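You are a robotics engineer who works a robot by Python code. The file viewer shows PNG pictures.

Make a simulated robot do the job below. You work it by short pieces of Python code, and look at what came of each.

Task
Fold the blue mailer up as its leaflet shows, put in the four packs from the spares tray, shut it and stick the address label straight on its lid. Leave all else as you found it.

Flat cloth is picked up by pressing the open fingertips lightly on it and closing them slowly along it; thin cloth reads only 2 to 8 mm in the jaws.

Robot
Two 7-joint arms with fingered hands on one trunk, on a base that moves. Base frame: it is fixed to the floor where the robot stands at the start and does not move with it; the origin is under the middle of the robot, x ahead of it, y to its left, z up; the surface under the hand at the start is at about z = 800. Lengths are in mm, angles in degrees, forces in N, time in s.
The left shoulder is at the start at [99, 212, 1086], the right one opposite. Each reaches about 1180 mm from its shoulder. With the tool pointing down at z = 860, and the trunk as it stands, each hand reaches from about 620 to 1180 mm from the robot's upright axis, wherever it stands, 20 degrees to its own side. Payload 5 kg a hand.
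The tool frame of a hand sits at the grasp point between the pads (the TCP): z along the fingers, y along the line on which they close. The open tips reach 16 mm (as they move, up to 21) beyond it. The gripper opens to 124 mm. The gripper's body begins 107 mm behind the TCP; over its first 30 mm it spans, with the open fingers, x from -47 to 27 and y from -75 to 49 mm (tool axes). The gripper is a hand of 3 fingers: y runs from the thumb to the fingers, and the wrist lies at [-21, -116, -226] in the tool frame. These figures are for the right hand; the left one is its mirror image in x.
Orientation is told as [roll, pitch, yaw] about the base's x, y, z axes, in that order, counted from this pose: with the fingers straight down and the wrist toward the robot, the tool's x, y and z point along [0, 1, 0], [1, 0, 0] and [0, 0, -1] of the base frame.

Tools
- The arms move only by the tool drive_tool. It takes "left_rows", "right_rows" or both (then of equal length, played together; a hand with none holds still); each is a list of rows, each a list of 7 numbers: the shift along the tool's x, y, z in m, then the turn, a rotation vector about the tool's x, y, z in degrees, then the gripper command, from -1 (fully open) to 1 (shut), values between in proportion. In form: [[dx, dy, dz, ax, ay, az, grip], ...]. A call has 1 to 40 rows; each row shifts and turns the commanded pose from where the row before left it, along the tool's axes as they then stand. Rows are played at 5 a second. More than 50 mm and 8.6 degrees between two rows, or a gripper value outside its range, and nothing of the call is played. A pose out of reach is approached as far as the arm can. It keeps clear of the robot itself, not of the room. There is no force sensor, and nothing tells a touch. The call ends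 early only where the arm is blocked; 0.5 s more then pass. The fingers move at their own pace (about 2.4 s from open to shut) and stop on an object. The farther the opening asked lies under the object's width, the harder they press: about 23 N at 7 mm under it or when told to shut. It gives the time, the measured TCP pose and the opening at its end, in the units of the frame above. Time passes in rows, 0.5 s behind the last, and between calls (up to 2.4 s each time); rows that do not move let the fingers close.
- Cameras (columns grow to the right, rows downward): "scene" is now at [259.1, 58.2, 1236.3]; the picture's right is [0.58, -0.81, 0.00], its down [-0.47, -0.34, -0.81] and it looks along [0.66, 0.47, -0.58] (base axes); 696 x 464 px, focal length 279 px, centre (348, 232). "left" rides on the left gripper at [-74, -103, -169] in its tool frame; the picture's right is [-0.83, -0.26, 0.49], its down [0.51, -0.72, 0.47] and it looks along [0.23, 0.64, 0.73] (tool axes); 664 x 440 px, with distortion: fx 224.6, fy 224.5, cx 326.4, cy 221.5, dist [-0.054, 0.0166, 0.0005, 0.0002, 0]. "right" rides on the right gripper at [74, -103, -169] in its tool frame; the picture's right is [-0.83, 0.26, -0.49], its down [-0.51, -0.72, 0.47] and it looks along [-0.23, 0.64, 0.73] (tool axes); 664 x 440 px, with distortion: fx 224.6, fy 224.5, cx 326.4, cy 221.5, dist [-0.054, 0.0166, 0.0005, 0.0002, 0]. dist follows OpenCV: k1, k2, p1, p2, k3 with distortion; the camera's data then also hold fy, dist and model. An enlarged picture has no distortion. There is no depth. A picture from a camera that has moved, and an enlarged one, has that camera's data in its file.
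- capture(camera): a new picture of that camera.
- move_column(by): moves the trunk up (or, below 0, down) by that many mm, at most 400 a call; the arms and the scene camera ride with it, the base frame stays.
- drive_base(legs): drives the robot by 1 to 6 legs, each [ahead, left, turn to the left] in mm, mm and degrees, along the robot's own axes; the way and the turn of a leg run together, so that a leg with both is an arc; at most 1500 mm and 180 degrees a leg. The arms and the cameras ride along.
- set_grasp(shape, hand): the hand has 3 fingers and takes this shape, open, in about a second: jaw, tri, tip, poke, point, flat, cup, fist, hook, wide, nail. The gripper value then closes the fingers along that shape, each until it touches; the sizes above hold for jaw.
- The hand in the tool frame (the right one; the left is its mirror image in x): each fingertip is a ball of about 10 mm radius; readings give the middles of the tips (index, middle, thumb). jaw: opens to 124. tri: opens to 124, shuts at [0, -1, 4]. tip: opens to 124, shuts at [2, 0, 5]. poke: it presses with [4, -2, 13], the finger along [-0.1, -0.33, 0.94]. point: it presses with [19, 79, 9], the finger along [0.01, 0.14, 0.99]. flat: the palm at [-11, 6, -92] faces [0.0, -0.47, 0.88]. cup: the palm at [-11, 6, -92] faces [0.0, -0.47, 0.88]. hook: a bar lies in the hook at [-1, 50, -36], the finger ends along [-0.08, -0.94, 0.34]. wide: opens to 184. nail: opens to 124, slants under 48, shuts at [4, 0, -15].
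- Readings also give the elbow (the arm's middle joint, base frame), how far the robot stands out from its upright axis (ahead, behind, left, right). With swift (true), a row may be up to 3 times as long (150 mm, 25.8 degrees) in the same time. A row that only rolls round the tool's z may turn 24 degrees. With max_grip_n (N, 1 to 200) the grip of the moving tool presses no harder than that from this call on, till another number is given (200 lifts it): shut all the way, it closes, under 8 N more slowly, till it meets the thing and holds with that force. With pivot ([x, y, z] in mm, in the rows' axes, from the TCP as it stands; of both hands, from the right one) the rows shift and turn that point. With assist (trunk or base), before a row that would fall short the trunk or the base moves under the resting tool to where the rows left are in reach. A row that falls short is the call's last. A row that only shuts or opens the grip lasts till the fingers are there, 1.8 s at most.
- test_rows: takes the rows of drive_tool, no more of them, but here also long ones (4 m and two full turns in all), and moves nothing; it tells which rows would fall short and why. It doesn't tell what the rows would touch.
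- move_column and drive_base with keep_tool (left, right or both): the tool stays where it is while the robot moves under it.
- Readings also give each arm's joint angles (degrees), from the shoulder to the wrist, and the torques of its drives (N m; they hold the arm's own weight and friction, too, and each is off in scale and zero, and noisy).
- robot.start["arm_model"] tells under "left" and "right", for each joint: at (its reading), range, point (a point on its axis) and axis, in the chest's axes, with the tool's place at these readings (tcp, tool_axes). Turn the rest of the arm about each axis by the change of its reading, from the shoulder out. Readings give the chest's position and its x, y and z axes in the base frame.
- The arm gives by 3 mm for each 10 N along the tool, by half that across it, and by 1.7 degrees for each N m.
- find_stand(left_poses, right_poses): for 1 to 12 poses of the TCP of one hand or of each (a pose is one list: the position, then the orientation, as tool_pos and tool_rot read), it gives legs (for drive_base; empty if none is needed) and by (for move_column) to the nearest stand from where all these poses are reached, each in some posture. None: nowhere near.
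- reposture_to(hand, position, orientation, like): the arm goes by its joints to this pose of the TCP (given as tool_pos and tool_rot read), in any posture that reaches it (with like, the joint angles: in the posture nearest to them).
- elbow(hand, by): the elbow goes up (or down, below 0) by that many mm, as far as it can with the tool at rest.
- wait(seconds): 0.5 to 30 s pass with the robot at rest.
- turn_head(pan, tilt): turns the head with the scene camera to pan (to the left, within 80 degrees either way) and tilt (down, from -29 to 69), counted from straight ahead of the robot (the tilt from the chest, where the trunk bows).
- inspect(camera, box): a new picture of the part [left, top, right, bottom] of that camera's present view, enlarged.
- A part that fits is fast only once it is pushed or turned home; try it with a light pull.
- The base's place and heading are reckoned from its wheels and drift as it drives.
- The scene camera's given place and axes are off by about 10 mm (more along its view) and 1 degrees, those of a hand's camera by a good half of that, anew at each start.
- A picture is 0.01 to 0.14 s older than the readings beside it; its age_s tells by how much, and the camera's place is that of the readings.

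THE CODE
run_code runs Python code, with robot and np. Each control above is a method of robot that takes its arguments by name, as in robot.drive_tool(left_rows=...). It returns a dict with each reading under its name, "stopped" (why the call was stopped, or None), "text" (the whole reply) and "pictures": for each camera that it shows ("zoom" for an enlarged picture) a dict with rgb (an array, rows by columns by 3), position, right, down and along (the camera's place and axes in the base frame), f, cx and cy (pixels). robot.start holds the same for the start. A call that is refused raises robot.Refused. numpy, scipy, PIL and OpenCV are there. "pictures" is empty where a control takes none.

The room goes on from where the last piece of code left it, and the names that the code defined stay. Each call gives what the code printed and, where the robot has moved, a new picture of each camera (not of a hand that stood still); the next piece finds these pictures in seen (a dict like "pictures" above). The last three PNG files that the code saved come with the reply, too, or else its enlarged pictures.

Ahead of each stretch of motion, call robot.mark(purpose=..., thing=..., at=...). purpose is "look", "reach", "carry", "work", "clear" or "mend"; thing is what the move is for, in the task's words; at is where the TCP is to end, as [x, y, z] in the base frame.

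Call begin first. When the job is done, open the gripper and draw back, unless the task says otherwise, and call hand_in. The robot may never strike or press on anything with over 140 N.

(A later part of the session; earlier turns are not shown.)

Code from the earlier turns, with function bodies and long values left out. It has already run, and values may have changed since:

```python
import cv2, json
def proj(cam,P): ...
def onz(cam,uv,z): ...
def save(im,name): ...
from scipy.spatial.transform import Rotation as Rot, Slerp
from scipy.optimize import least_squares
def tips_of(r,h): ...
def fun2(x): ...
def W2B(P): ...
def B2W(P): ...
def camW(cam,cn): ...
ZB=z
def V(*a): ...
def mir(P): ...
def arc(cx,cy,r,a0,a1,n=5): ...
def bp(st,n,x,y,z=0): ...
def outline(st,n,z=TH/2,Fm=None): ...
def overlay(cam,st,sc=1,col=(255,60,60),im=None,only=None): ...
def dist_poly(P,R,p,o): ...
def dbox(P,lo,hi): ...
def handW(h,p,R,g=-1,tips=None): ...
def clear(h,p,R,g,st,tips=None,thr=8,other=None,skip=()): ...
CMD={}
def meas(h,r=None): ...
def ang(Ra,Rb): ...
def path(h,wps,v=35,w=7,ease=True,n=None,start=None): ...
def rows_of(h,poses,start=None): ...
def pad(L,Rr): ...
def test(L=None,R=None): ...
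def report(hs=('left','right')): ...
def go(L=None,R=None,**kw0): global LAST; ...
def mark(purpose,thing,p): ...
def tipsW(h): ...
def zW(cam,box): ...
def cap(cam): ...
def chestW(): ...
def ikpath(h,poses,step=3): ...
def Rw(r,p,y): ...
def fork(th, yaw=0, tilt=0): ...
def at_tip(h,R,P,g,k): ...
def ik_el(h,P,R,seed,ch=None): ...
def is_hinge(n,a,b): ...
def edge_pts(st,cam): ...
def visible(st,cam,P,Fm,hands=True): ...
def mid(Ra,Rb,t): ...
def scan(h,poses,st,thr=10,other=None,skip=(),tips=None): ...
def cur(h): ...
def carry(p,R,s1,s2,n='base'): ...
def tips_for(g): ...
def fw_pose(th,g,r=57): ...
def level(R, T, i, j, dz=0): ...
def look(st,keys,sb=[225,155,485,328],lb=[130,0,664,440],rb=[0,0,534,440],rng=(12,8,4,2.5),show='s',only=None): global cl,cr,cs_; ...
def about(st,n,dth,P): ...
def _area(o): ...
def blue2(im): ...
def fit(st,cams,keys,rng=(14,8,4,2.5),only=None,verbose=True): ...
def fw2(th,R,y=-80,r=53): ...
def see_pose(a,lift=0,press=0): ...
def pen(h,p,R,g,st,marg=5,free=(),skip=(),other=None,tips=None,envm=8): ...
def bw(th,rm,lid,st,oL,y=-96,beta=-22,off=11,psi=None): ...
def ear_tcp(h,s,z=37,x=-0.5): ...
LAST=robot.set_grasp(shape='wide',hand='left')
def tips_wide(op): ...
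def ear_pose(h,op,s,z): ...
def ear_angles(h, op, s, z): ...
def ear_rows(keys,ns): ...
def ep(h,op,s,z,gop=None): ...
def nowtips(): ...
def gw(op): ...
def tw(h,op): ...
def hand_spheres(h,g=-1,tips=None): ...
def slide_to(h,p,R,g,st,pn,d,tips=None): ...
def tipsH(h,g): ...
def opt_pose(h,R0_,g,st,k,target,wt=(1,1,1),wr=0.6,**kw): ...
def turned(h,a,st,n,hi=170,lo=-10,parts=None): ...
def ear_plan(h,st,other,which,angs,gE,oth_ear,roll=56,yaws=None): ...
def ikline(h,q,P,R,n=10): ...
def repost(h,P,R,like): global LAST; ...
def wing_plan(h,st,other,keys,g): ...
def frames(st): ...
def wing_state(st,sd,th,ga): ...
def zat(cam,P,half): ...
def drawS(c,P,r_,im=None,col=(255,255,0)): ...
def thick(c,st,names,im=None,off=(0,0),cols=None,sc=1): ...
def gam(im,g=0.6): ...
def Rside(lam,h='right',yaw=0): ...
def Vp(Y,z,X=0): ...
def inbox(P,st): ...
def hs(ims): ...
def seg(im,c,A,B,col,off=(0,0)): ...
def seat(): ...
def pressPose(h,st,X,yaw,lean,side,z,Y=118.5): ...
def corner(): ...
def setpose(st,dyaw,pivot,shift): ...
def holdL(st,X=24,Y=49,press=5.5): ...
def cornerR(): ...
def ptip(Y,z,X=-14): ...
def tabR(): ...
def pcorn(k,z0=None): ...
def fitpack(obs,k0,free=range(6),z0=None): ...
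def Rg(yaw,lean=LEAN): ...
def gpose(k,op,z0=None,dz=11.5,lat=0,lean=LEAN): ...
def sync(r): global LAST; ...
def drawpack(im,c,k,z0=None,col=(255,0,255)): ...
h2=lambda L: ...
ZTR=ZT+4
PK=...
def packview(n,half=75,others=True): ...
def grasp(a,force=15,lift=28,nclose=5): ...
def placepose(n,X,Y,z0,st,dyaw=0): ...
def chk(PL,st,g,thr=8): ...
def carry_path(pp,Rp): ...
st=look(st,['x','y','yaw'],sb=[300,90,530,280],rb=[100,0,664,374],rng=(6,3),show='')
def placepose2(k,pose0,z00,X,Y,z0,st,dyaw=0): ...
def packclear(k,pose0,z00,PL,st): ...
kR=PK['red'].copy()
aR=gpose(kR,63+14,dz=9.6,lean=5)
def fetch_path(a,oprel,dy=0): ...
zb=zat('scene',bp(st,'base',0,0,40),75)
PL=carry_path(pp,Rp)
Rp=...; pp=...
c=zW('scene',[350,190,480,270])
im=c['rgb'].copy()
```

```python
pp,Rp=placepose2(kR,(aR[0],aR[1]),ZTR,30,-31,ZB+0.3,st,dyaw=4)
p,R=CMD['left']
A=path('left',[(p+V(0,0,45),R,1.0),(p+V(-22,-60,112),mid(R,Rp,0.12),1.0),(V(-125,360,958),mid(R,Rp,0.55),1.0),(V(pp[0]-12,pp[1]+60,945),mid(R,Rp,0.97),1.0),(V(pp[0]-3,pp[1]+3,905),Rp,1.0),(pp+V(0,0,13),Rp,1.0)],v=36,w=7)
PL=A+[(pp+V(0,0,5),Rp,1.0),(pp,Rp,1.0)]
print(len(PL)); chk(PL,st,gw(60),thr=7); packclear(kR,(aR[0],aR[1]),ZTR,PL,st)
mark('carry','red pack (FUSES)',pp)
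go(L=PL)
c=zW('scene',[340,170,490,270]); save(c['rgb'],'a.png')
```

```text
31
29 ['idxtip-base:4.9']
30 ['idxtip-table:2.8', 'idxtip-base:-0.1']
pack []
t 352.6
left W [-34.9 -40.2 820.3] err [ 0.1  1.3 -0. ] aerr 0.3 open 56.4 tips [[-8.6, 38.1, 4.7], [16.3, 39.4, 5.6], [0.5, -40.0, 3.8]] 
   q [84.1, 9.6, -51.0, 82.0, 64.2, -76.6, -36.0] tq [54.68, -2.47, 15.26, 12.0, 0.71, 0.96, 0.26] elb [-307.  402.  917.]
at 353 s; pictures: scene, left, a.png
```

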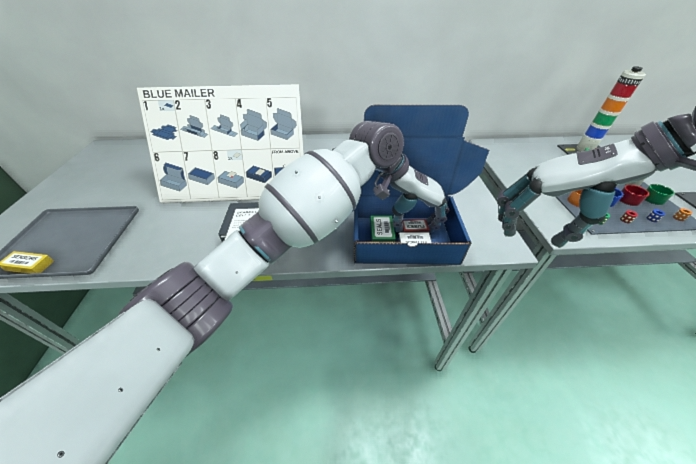

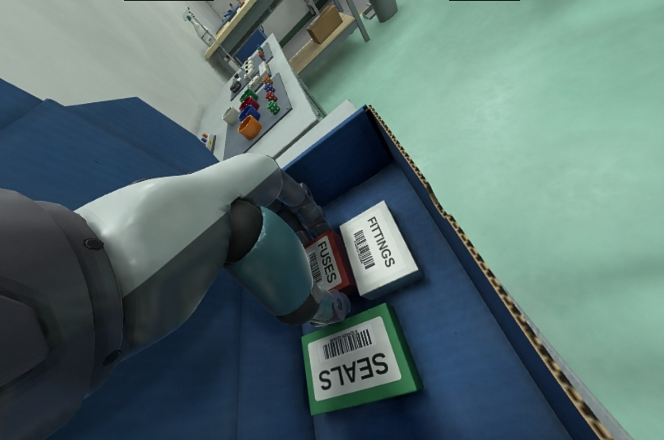

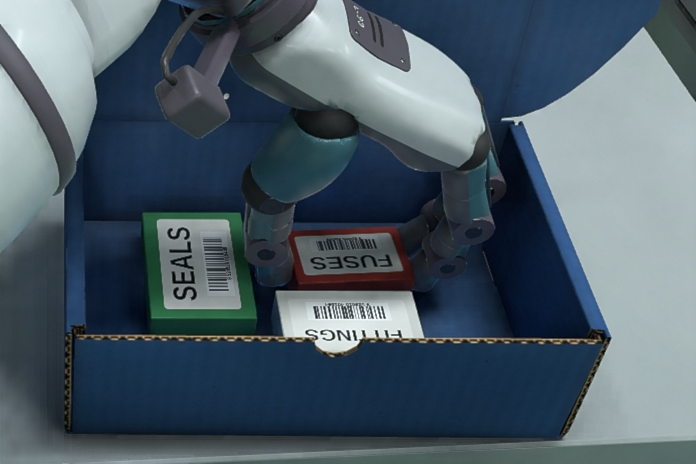

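```python
ky=PK['yellow']; kY=V(ky[0],ky[1],ky[2]-90,ky[4],ky[3],ky[5]); u=V(np.cos(np.radians(kY[2])),np.sin(np.radians(kY[2])),0)
for lean in (2,4,6):
    kY2=kY.copy(); kY2[:2]+=14*u[:2]
    aY=gpose(kY2,49,dz=9.7,lean=lean)
    for X,Y in ((20,54),(18,50),(15,46)):
        pp,Rp=placepose2(kY2,(aY[0],aY[1]),ZTR,X,Y,ZB+16.9,st)
        print(lean,X,Y,clear('left',pp,Rp,gw(50),st,thr=14))
print(tipsH('left',gw(49)))
c=zat('scene',V(ky[0],ky[1],820),45); im=c['rgb'].copy(); drawpack(im,c,ky); save(im,'a.png')
```

```text
2 20 54 ['thb-sL:12.8', 'thb-iL:12.8']
2 18 50 []
2 15 46 []
4 20 54 ['thb-sL:12.8', 'thb-iL:12.8']
4 18 50 []
4 15 46 []
6 20 54 ['thb-sL:12.8', 'thb-iL:12.8']
6 18 50 []
6 15 46 []
[[ -9.   34.5   4.5]
 [ 16.   34.5   5.5]
 [ -0.  -34.5   3.5]]
at 353 s; pictures: a.png
```

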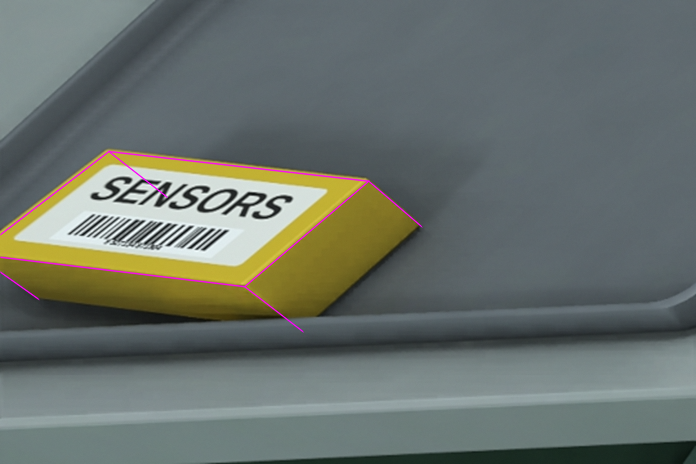

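```python
OPY=50
a0=gpose(kY,OPY,dz=9.7,lean=2); T=tipsH('left',gw(OPY))@a0[1].T+a0[0]; print(T.round(1))
pre=a0[0]+u*1.4; pre[2]+=825.3-T[2,2]
hov=pre+V(0,0,24); RY=a0[1]
p,R=CMD['left']; g=gw(67); p=p+V(0,-0.5,0)
A=[(p,R,g)]*2
A+=path('left',[(p+V(-1,0,30),R,g),(V(p[0]-8,p[1]+2,905),R,g),(V(p[0]-50,p[1]+70,948),mid(R,RY,0.08),None),(V(-125,360,958),mid(R,RY,0.45),gw(OPY)),(hov+V(-15,-75,75),mid(R,RY,0.92),gw(OPY)),(hov+V(0,0,14),RY,gw(OPY)),(hov,RY,gw(OPY))],v=44,w=8.3,start=(p,R,g))
print(len(A)); chk(A,st,g,thr=7); test(L=A)
```

```text
[[ -74.3  846.6  816.1]
 [ -69.8  871.2  816. ]
 [-141.5  868.1  817.4]]
28
0 ['idxtip-table:2.8', 'idxtip-base:-0.1', 'mid-iR:6.1']
1 ['idxtip-table:2.8', 'idxtip-base:-0.1', 'mid-iR:6.1']
every row is in reach
left fingertips at the last pose, as now bent (base frame): [[456.0, 970.0, 847.0], [456.0, 995.0, 848.0], [378.0, 975.0, 848.0]]
at 353 s; pictures: scene
```

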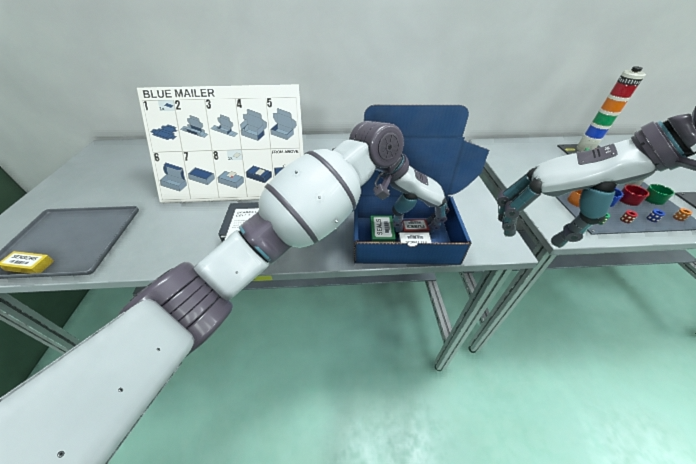

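```python
mark('clear','red pack (FUSES)',A[6][0]); go(L=A[:2]) if False else None
mark('reach','yellow pack (SENSORS)',a0[0])
go(L=A)
c=packview('yellow',others=False)
c2=zW('scene',[340,170,490,270]); save(c2['rgb'],'b.png')
```

```text
t 359.6
left W [-107.9  862.5  852.3] err [-2.1  1.2 -0.5] aerr 0.2 open 50.9 tips [[-8.2, 34.7, 5.4], [15.5, 35.2, 5.1], [0.2, -36.5, 3.4]] 
   q [31.2, 69.2, 11.2, 85.0, 77.6, -63.2, -19.0] tq [24.29, 40.38, 19.58, 7.68, 0.46, 1.12, 0.37] elb [-648.  815. 1022.]
at 360 s; pictures: scene, left, a.png, b.png
```

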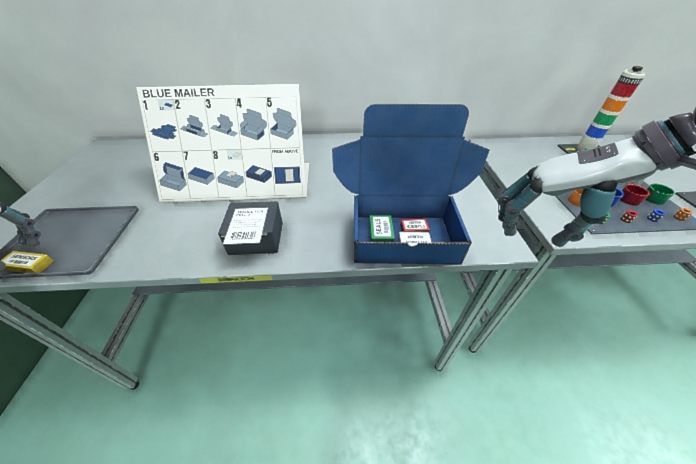

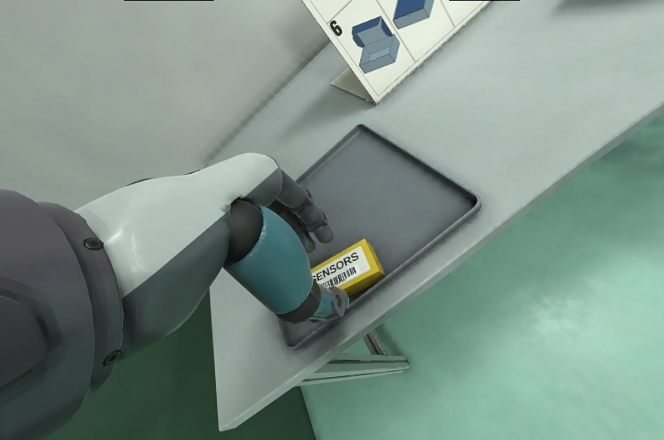

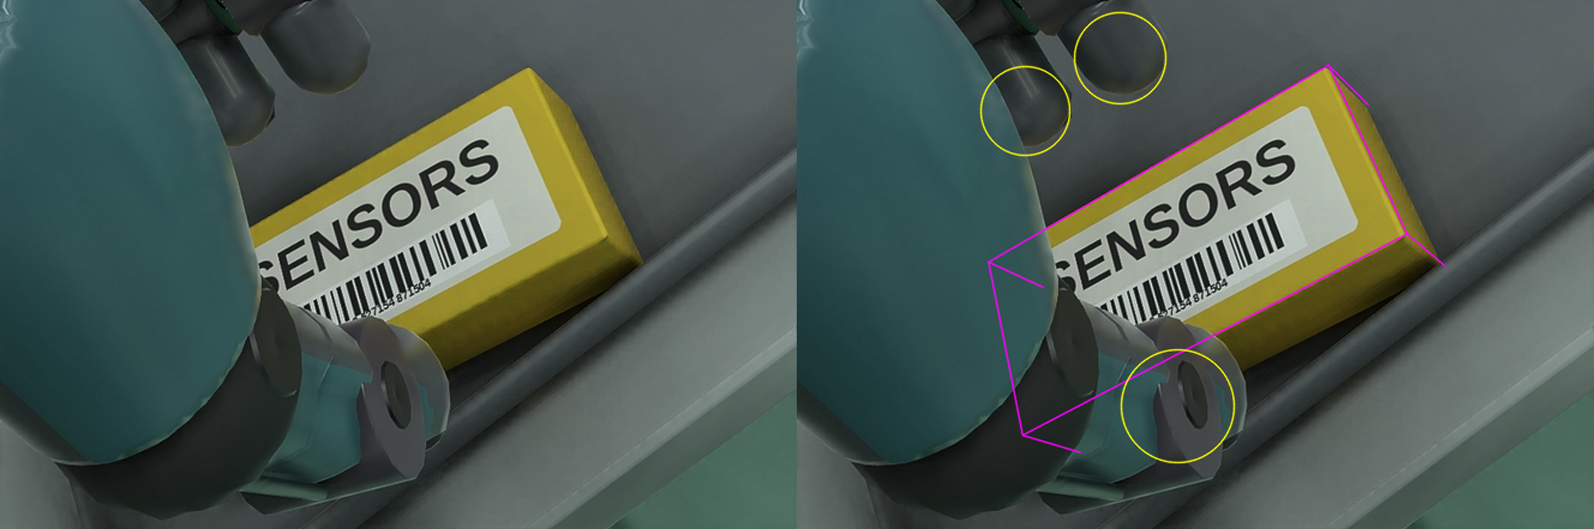

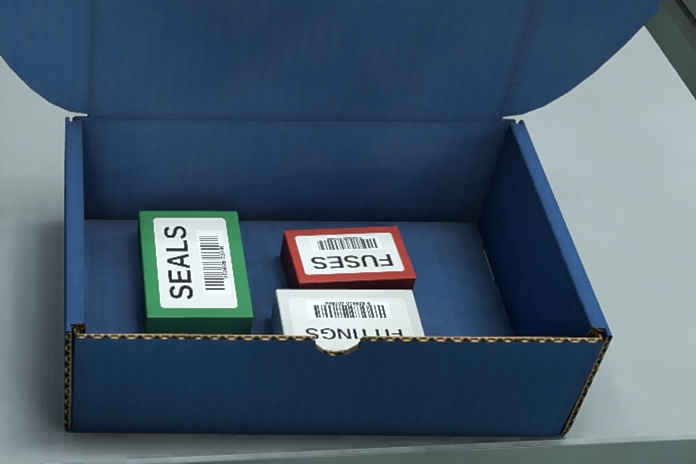

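```python
print(tipsW('left').round(1))
g=gw(OPY); pre2=pre+V(1.5,-0.5,0.3)
# thumb gap to the pack at pre2
Tt=tips_of(LAST,'left'); Tw=tipsW('left'); pm,_=meas('left'); d=pre2+V(-2.1,1.2,-0.5)-pm
s=(Tw+d-V(kY[0],kY[1],0))@u; print('along u',s.round(1),'z',(Tw+d)[:,2].round(1))
push=-19.6-8.0-s[2]+15.0; print('push',push)
pB=pre2+u*push; pB[2]=a0[0][2]+0.5
A=path('left',[(pre2+V(0,0,6),RY,g),(pre2+u*3,RY,g),(pre2+u*(push-5)+V(0,0,-1.5),RY,g),(pB+V(0,0,3),RY,g),(pB-u*1.5,RY,g)],v=9,w=7)
print(len(A)); print(np.array([(a[0]-pre2)[[0,2]] for a in A]).round(1).tolist())
pG=pB-u*1.5
go(L=A+[(pG,RY,1.0),(pG,RY,1.0),(pG,RY,1.0)])
print(tipsW('left').round(1))
c=zat('left',V(ky[0]+15,ky[1],820),75); save(c['rgb'],'a.png')
```

```text
[[ -75.2  848.5  846.6]
 [ -70.5  871.7  847.7]
 [-143.8  869.3  849. ]]
along u [ 35.4  35.8 -35.8] z [822.9 824.  825.3]
push 23.22316461296581
8
[[-1.4, 20.3], [-1.0, 13.9], [-0.1, 6.5], [3.1, -0.0], [10.4, -0.8], [17.8, -1.5], [22.8, -4.7], [21.4, -7.7]]
t 363.2
left W [-86.  856.4 827.5] err [-3.1 -0.6  6.1] aerr 1.0 open 30.7 tips [[-9.5, 16.9, 5.1], [15.7, 17.8, 4.7], [0.7, -39.4, 2.4]] 
   q [39.0, 67.2, 3.4, 81.5, 75.0, -62.8, -19.6] tq [20.18, 34.57, 14.05, 6.17, 0.25, 0.98, 0.13] elb [-627.  803. 1006.]
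[[ -71.1  844.3  821.8]
 [ -65.8  868.9  823.2]
 [-124.7  864.1  825.7]]
at 363 s; pictures: scene, left, a.png
```

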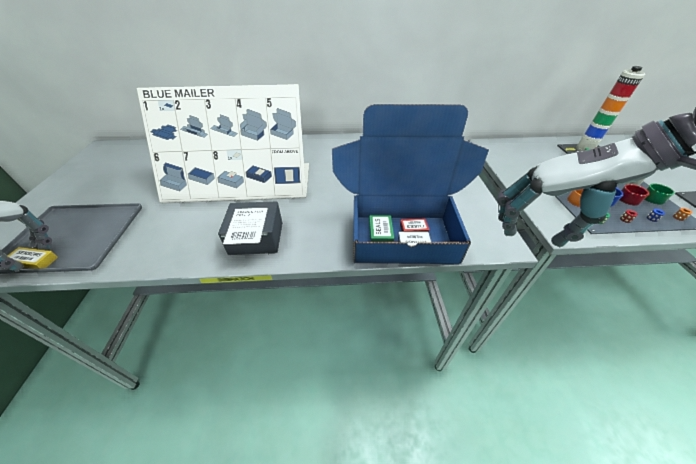

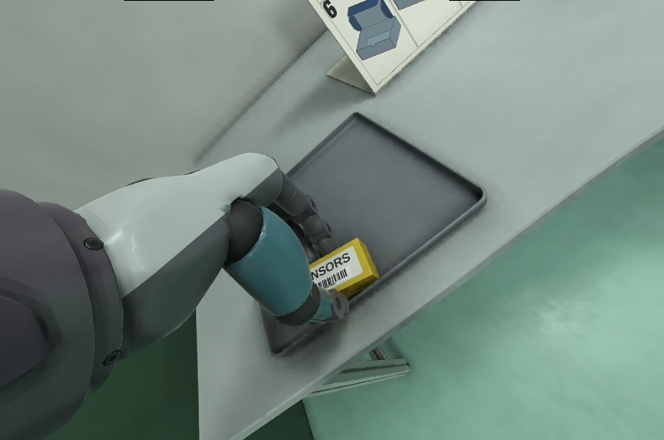

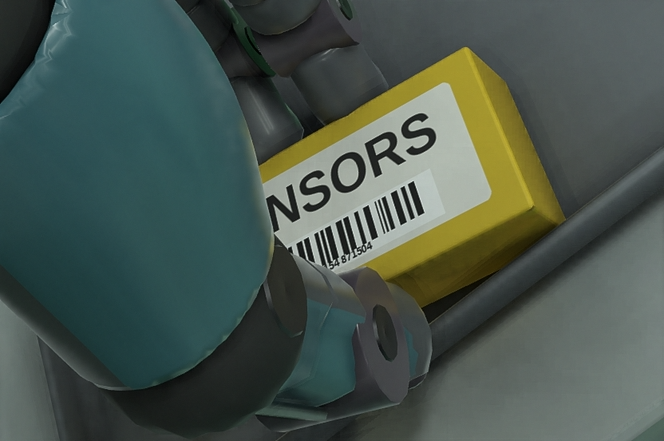

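```python
cs=zW('scene',[0,190,150,290]); save(cv2.resize(cs['rgb'],None,fx=1.6,fy=1.6,interpolation=cv2.INTER_CUBIC),'b.png')
c=zat('left',V(-110,830,815),120); im=c['rgb'].copy()
for X,col in ((-136.3,(255,0,0)),(-126,(0,255,0)),(-116,(0,128,255))):
    seg(im,c,V(X,720,815),V(X,960,815),col)
drawS(c,tipsW('left'),np.full(3,9.5),im)
save(cv2.resize(im,None,fx=1.6,fy=1.6,interpolation=cv2.INTER_CUBIC),'a.png')
```

```text
at 363 s; pictures: b.png, a.png
```

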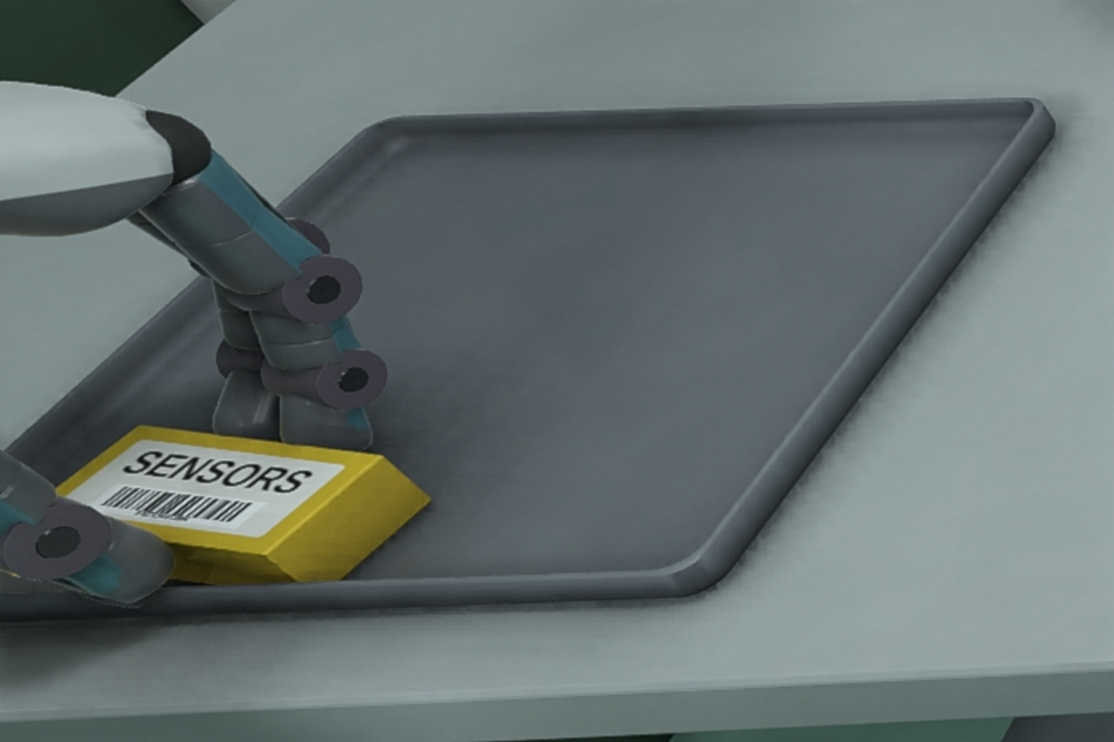

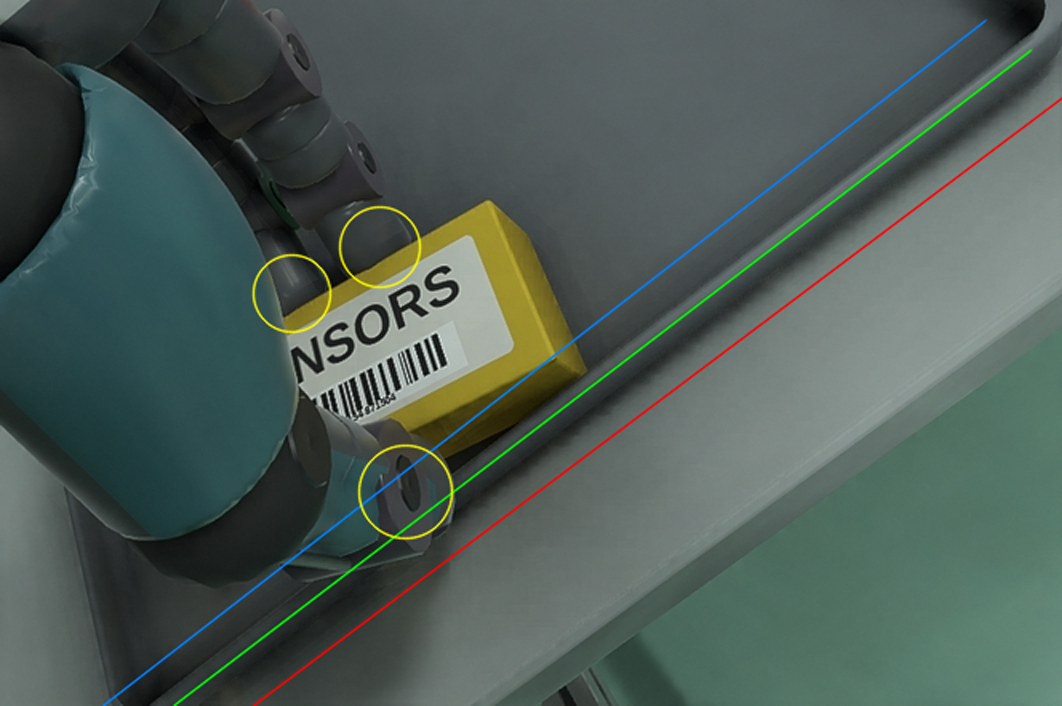

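```python
def packpose(obs,dims,x0):
    def P(x,s): return x[:3]+Rot.from_rotvec(x[3:6]).as_matrix()@(np.array(s)*dims/2)
    def f(x):
        r=[]
        for j,(c,lst) in enumerate(obs):
            sc=np.linalg.norm(x[:3]-c['position'])/c['f']
            for s,uv in lst: r+=list((np.ravel(proj(c,P(x,s)))-np.array(uv))*sc+(x[6:8] if j==1 else 0))
        return np.r_[r,x[6:8]*0.1]
    s=least_squares(f,np.r_[x0,0,0]); return s.x,np.sqrt(np.mean(s.fun**2))
k=1/1.6
obs=[(c,[((1,-1,1),V(489,200)*k),((-1,-1,1),V(541,368)*k),((1,-1,-1),V(527,233)*k),((-1,-1,-1),V(587,372)*k)]) ,
     (cs,[((1,1,1),V(140,427)*k),((1,-1,1),V(382,455)*k),((-1,-1,1),V(268,555)*k),((1,-1,-1),V(431,499)*k)])] if False else None
A2=lambda a,b: np.array([a,b])*k
obs=[(c,[((1,-1,1),A2(489,200)),((-1,-1,1),A2(541,368)),((1,-1,-1),A2(527,233)),((-1,-1,-1),A2(587,372))]) ,
     (cs,[((1,1,1),A2(140,427)),((1,-1,1),A2(382,455)),((-1,-1,1),A2(268,555)),((1,-1,-1),A2(431,499))])]
x,e=packpose(obs,V(39.2,87.4,21),np.r_[-95,860,817,0,0,-0.18]); Rk=Rot.from_rotvec(x[3:6]); print(x.round(2),e,Rk.as_euler('xyz',degrees=True).round(1))
print(((tipsW('left')-x[:3])@Rk.as_matrix()).round(1))
```

```text
[-91.8  863.98 813.1   -0.01  -0.02  -0.19  -4.94  -0.53] 1.106702461117295 [ -0.3  -1.4 -11.2]
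[[ 24.3 -15.3   8. ]
 [ 24.8   9.8   9.5]
 [-32.   -6.3  13.4]]
at 363 s; pictures: none, as the robot has not moved
```

```python
pm,Rm=meas('left'); P1=V(pm[0]+2.2,pm[1]-0.5,829.3); P2=P1+u*18; P2[2]=828.3
g=gw(47); P3=P2-u*8.5; P4=P3.copy(); P4[2]=a0[0][2]+0.3
mark('mend','yellow pack (SENSORS)',P4)
A=[(P1+V(0,0,-2),RY,1.0),(P1+u*2,RY,1.0),(P1+u*10,RY,1.0),(P2,RY,1.0),(P2-u*4,RY,g),(P3,RY,g),((P3+P4)/2,RY,g),(P4,RY,g),(P4,RY,1.0),(P4,RY,1.0)]
go(L=A); print(tipsW('left').round(1))
c=zat('left',V(-85,855,820),75); im=c['rgb'].copy(); drawS(c,tipsW('left'),np.full(3,9.0),im); save(im,'a.png')
cs=zW('scene',[0,190,150,290]); save(cs['rgb'],'b.png')
```

```text
t 366.2
left W [-76.8 854.7 825.9] err [-2.3  0.5  4.7] aerr 0.7 open 28.5 tips [[-9.2, 17.1, 4.7], [16.4, 18.1, 5.8], [0.1, -36.1, 4.3]] 
   q [41.4, 66.4, 1.8, 80.5, 74.4, -62.9, -19.8] tq [22.4, 34.69, 14.32, 6.7, 0.35, 0.8, 0.1] elb [-618.  803. 1006.]
[[ -61.6  842.8  820.7]
 [ -56.1  867.9  820.5]
 [-112.3  861.2  822. ]]
at 366 s; pictures: scene, left, a.png, b.png
```

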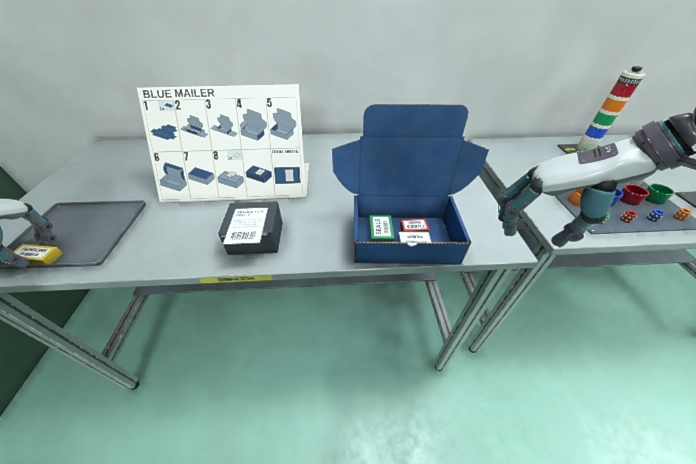

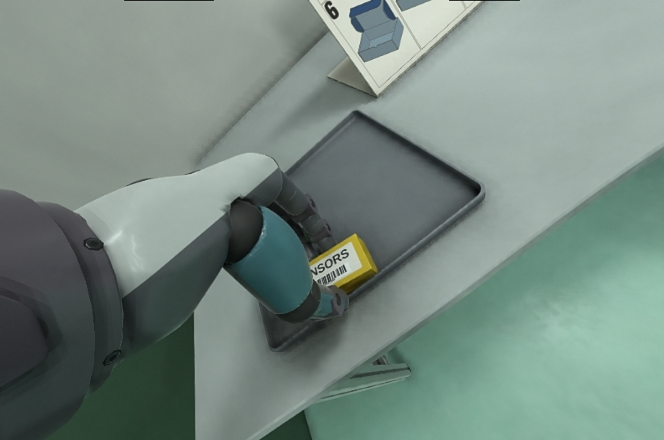

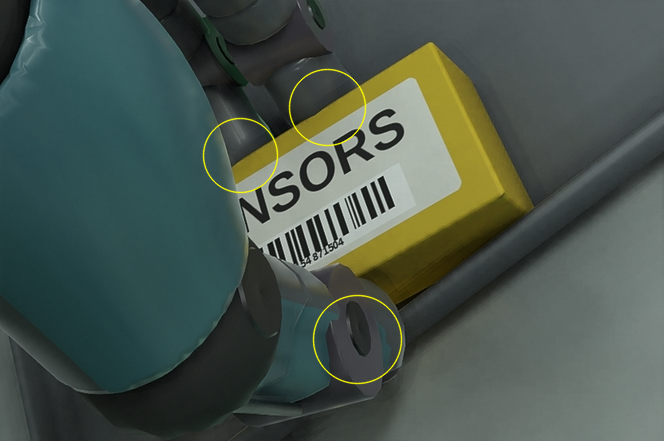

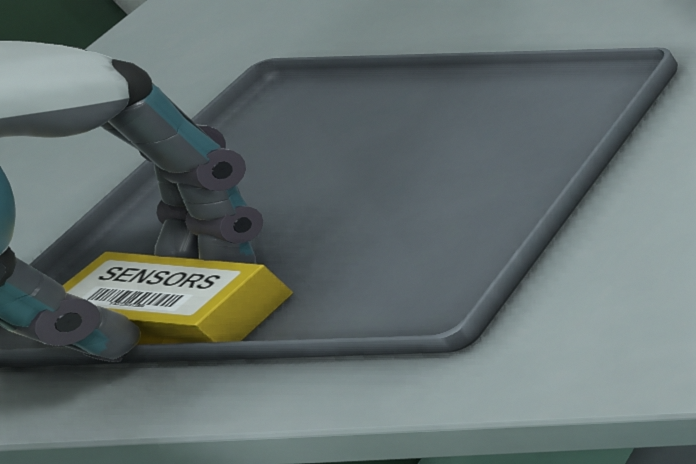

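```python
c=zW('left',[230,80,520,380]); im=c['rgb'].copy()
for X,col in ((-136.3,(255,0,0)),(-120,(0,255,0)),(-110,(0,128,255))):
    seg(im,c,V(X,700,814),V(X,960,814),col)
for Y,col in ((711,(255,0,0)),(701,(0,255,0))):
    seg(im,c,V(-140,Y,814),V(80,Y,814),col)
save(cv2.resize(im,None,fx=2,fy=2,interpolation=cv2.INTER_CUBIC),'a.png')
cf=cap('scene')
for a,b in (((137,207),(146,202)),((91,272),(101,265))): print(onz(cf,a,812).round(),onz(cf,b,812).round())
```

```text
[ 90. 715. 812.] [112. 700. 812.]
[-137.  706.  812.] [-117.  695.  812.]
at 366 s; pictures: a.png
```

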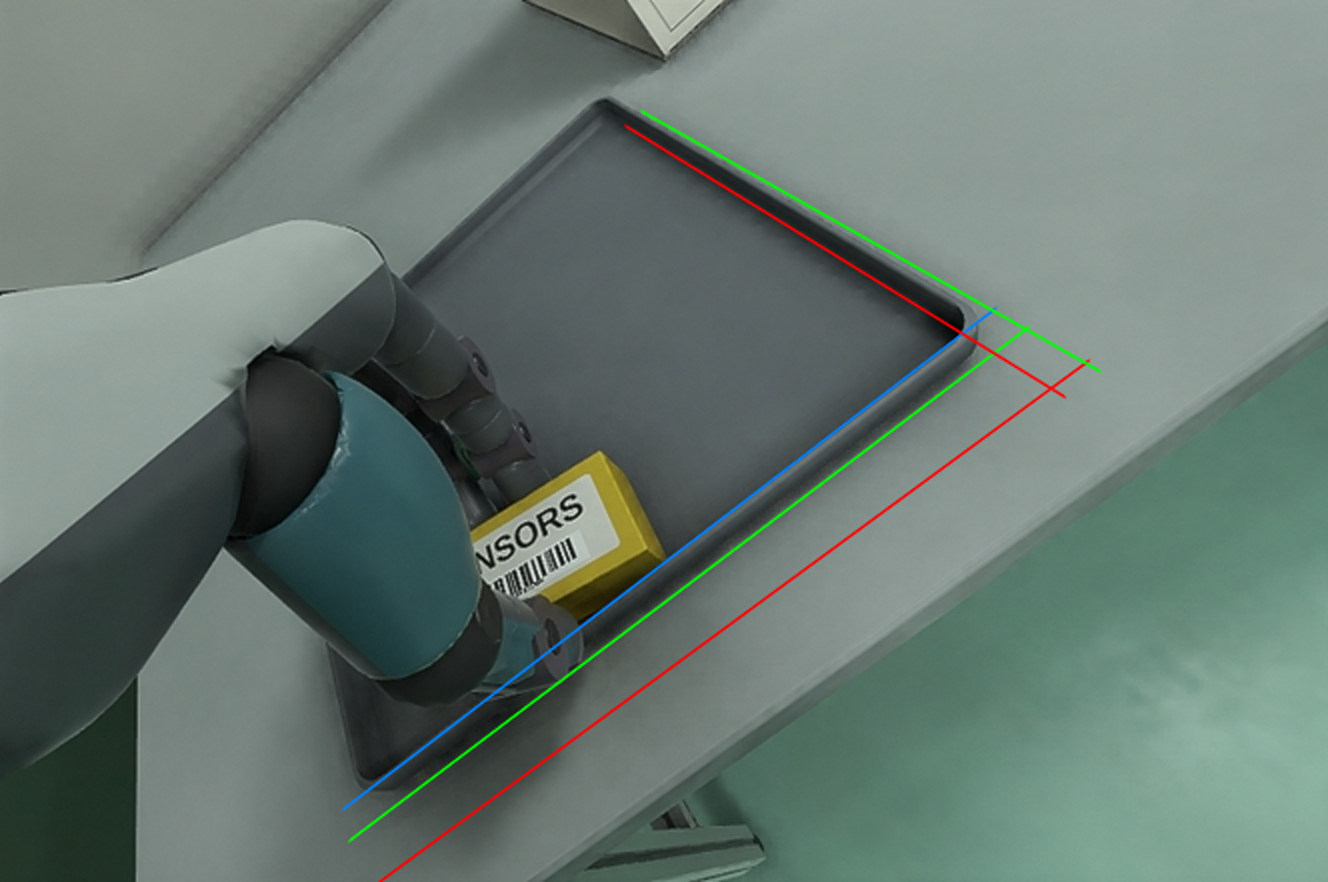

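```python
p,R=CMD['left']; pe=p-u*25
mark('mend','spares tray',pe)
A=[(p-u*s,R,1.0) for s in (4,12,20,25)]+[(pe+V(0,0,z),R,1.0) for z in (4,12,24,34)]
go(L=A); print(tipsW('left').round(1))
c=zW('left',[230,80,520,380]); im=c['rgb'].copy()
seg(im,c,V(-136.3,700,814),V(-136.3,960,814),(255,0,0)); seg(im,c,V(-140,711,814),V(80,711,814),(255,0,0))
save(im,'a.png')
cl=zat('left',tipsW('left').mean(0),75); save(cv2.resize(cl['rgb'],None,fx=1.6,fy=1.6,interpolation=cv2.INTER_CUBIC),'c.png')
cs=zW('scene',[0,180,150,280]); save(cv2.resize(cs['rgb'],None,fx=1.6,fy=1.6,interpolation=cv2.INTER_CUBIC),'b.png')
```

```text
t 368.2
left W [-100.4  858.5  853.3] err [-1.4 -0.2 -1.9] aerr 0.1 open 27.7 tips [[-8.9, 19.5, 4.9], [15.1, 20.0, 5.3], [0.7, -34.6, 2.9]] 
   q [33.3, 69.3, 9.3, 84.7, 77.3, -63.2, -18.6] tq [26.39, 41.18, 20.34, 7.84, 0.46, 0.98, 0.29] elb [-644.  816. 1025.]
[[ -82.8  846.4  848.1]
 [ -78.   869.9  848.5]
 [-134.3  865.5  850.5]]
at 368 s; pictures: scene, left, a.png, c.png, b.png
```

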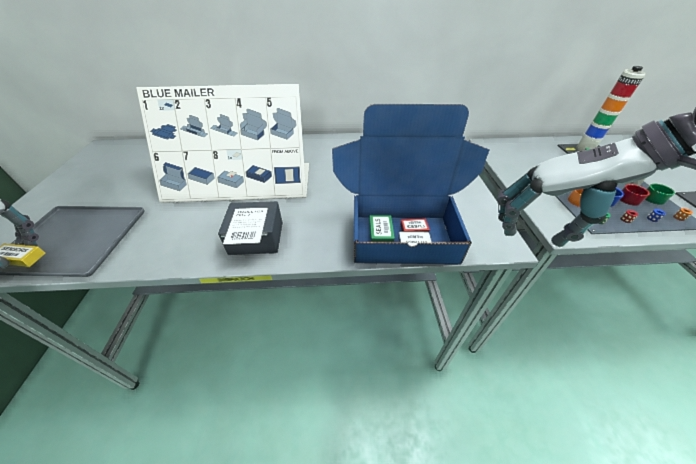

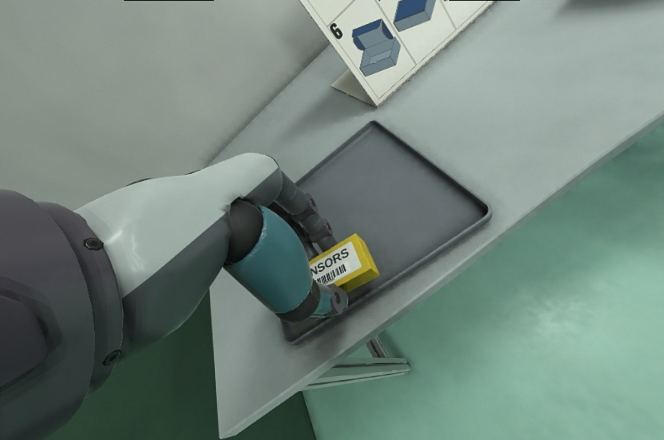

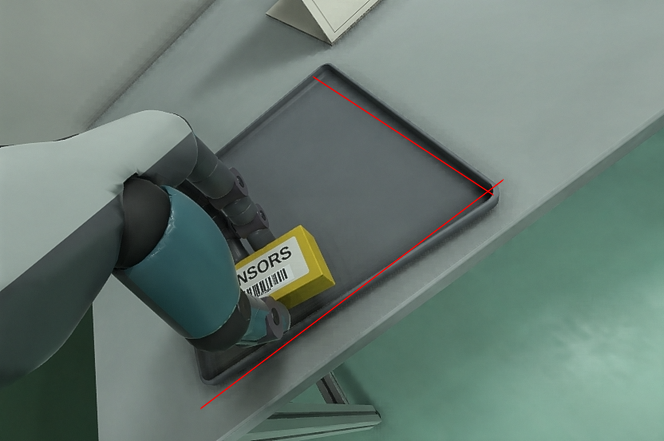

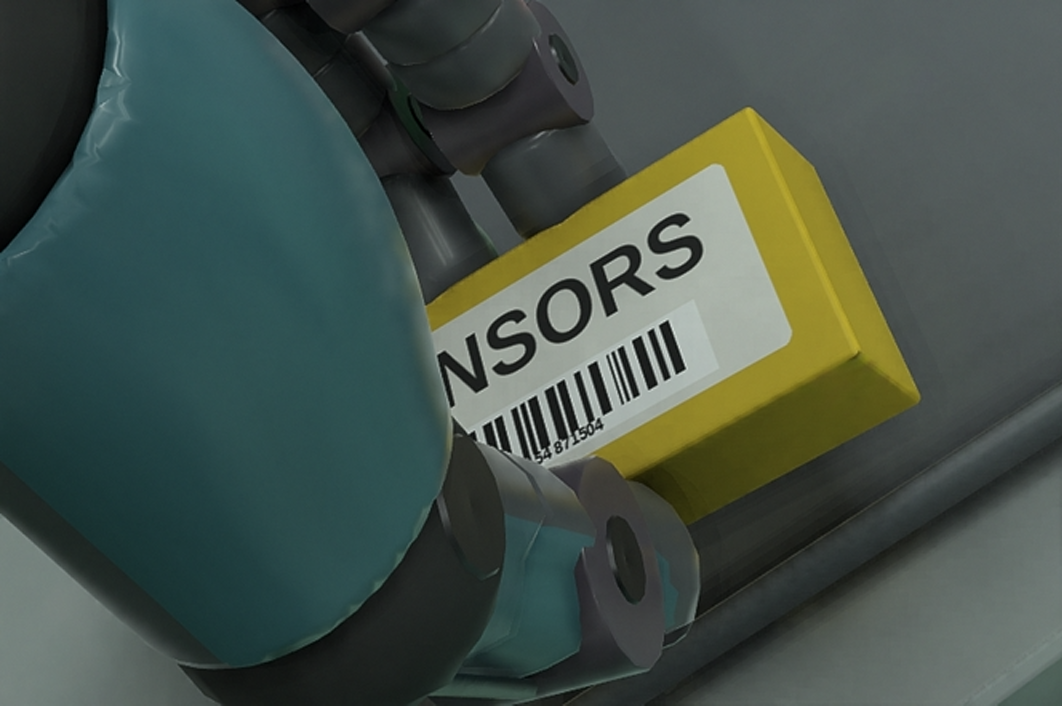

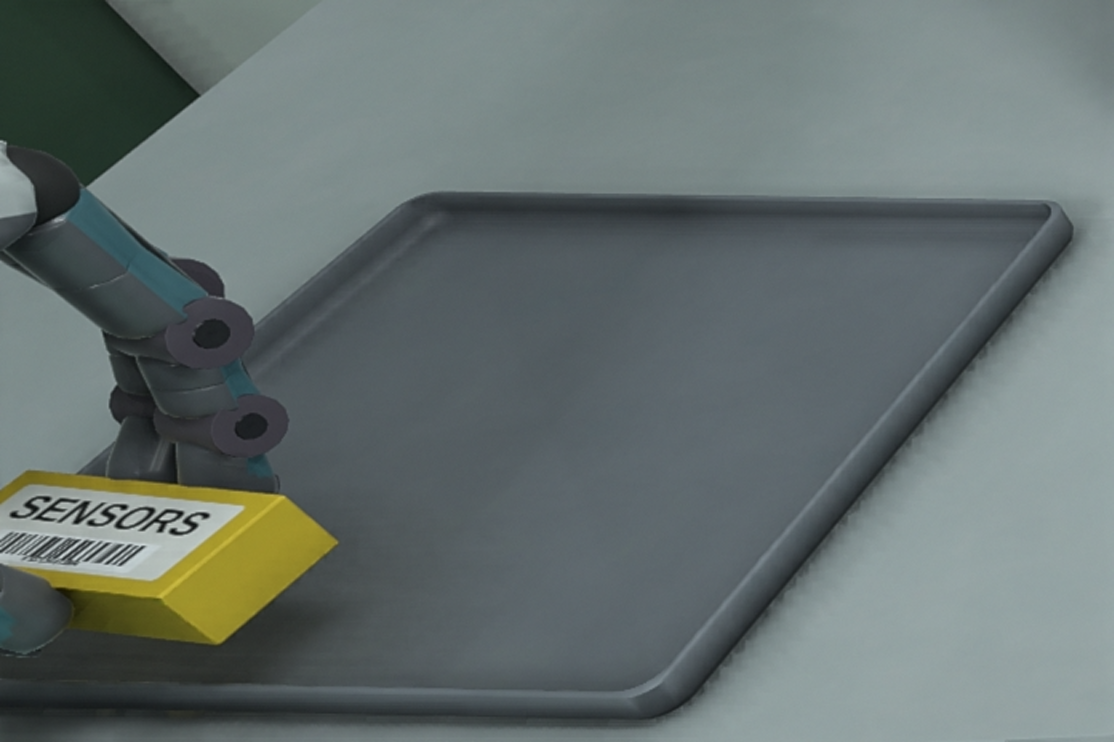

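```python
obs=[(cl,[((1,-1,1),A2(750,107)),((-1,-1,1),A2(858,353)),((1,-1,-1),A2(814,166)),((-1,-1,-1),A2(920,402))]) ,
     (cs,[((1,1,1),A2(28,471)),((1,-1,1),A2(281,495)),((-1,-1,1),A2(160,598)),((1,-1,-1),A2(338,543)),((-1,-1,-1),A2(218,645))])]
x,e=packpose(obs,V(39.2,87.4,21),np.r_[-107,860,845,0,0,-0.18]); Rk=Rot.from_rotvec(x[3:6]); print(x.round(2),e,Rk.as_euler('xyz',degrees=True).round(1))
print(((tipsW('left')-x[:3])@Rk.as_matrix()).round(1))
pm,Rm=meas('left'); cen=pm+Rm@V(0,-7.4,0); print(cen)
```

```text
[-105.42  861.16  843.28   -0.01   -0.01   -0.18   -3.85    0.72] 0.35245585708781746 [ -0.7  -0.5 -10.1]
[[ 24.9 -10.6   4.5]
 [ 25.5  13.4   5.2]
 [-29.2  -0.9   7.4]]
[-107.71  859.79  853.31]
at 368 s; pictures: none, as the robot has not moved
```

```python
kY3=V(-107.5,861.3,-10.1,39.2,87.4,21); pose0=(pm,Rm)
pp,Rp=placepose2(kY3,pose0,833.7,22,52,ZB+16.7+0.8,st)
p,R=CMD['left']
A=path('left',[(p+V(0,-8,40),R,1.0),(p+V(-10,-90,95),mid(R,Rp,0.1),1.0),(V(-125,400,962),mid(R,Rp,0.6),1.0),(V(pp[0]-12,pp[1]+70,950),mid(R,Rp,0.97),1.0),(V(pp[0]-2,pp[1]+2,912),Rp,1.0),(pp+V(0,0,13),Rp,1.0)],v=36,w=7)
PL=A+[(pp+V(0,0,5),Rp,1.0),(pp,Rp,1.0)]
print(pp,len(PL)); chk(PL,st,gw(50),thr=9); packclear(kY3,pose0,833.7,PL,st)
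mark('carry','yellow pack (SENSORS)',pp)
go(L=PL)
c=zW('scene',[340,170,490,270]); save(c['rgb'],'a.png')
```

```text
[-37.77  34.51 842.27] 31
pack [(29, 'B', np.float64(13.4)), (30, 'B', np.float64(13.0))]
t 374.8
left W [-39.4  34.5 843.1] err [-1.6  0.   0.8] aerr 0.2 open 27.8 tips [[-8.9, 19.5, 4.9], [15.5, 19.8, 4.9], [0.0, -35.0, 4.7]] 
   q [84.4, 15.2, -47.4, 84.6, 72.5, -83.1, -41.6] tq [52.82, -0.01, 14.74, 11.06, 0.75, 0.92, 0.35] elb [-307.  451.  924.]
at 375 s; pictures: scene, left, a.png
```

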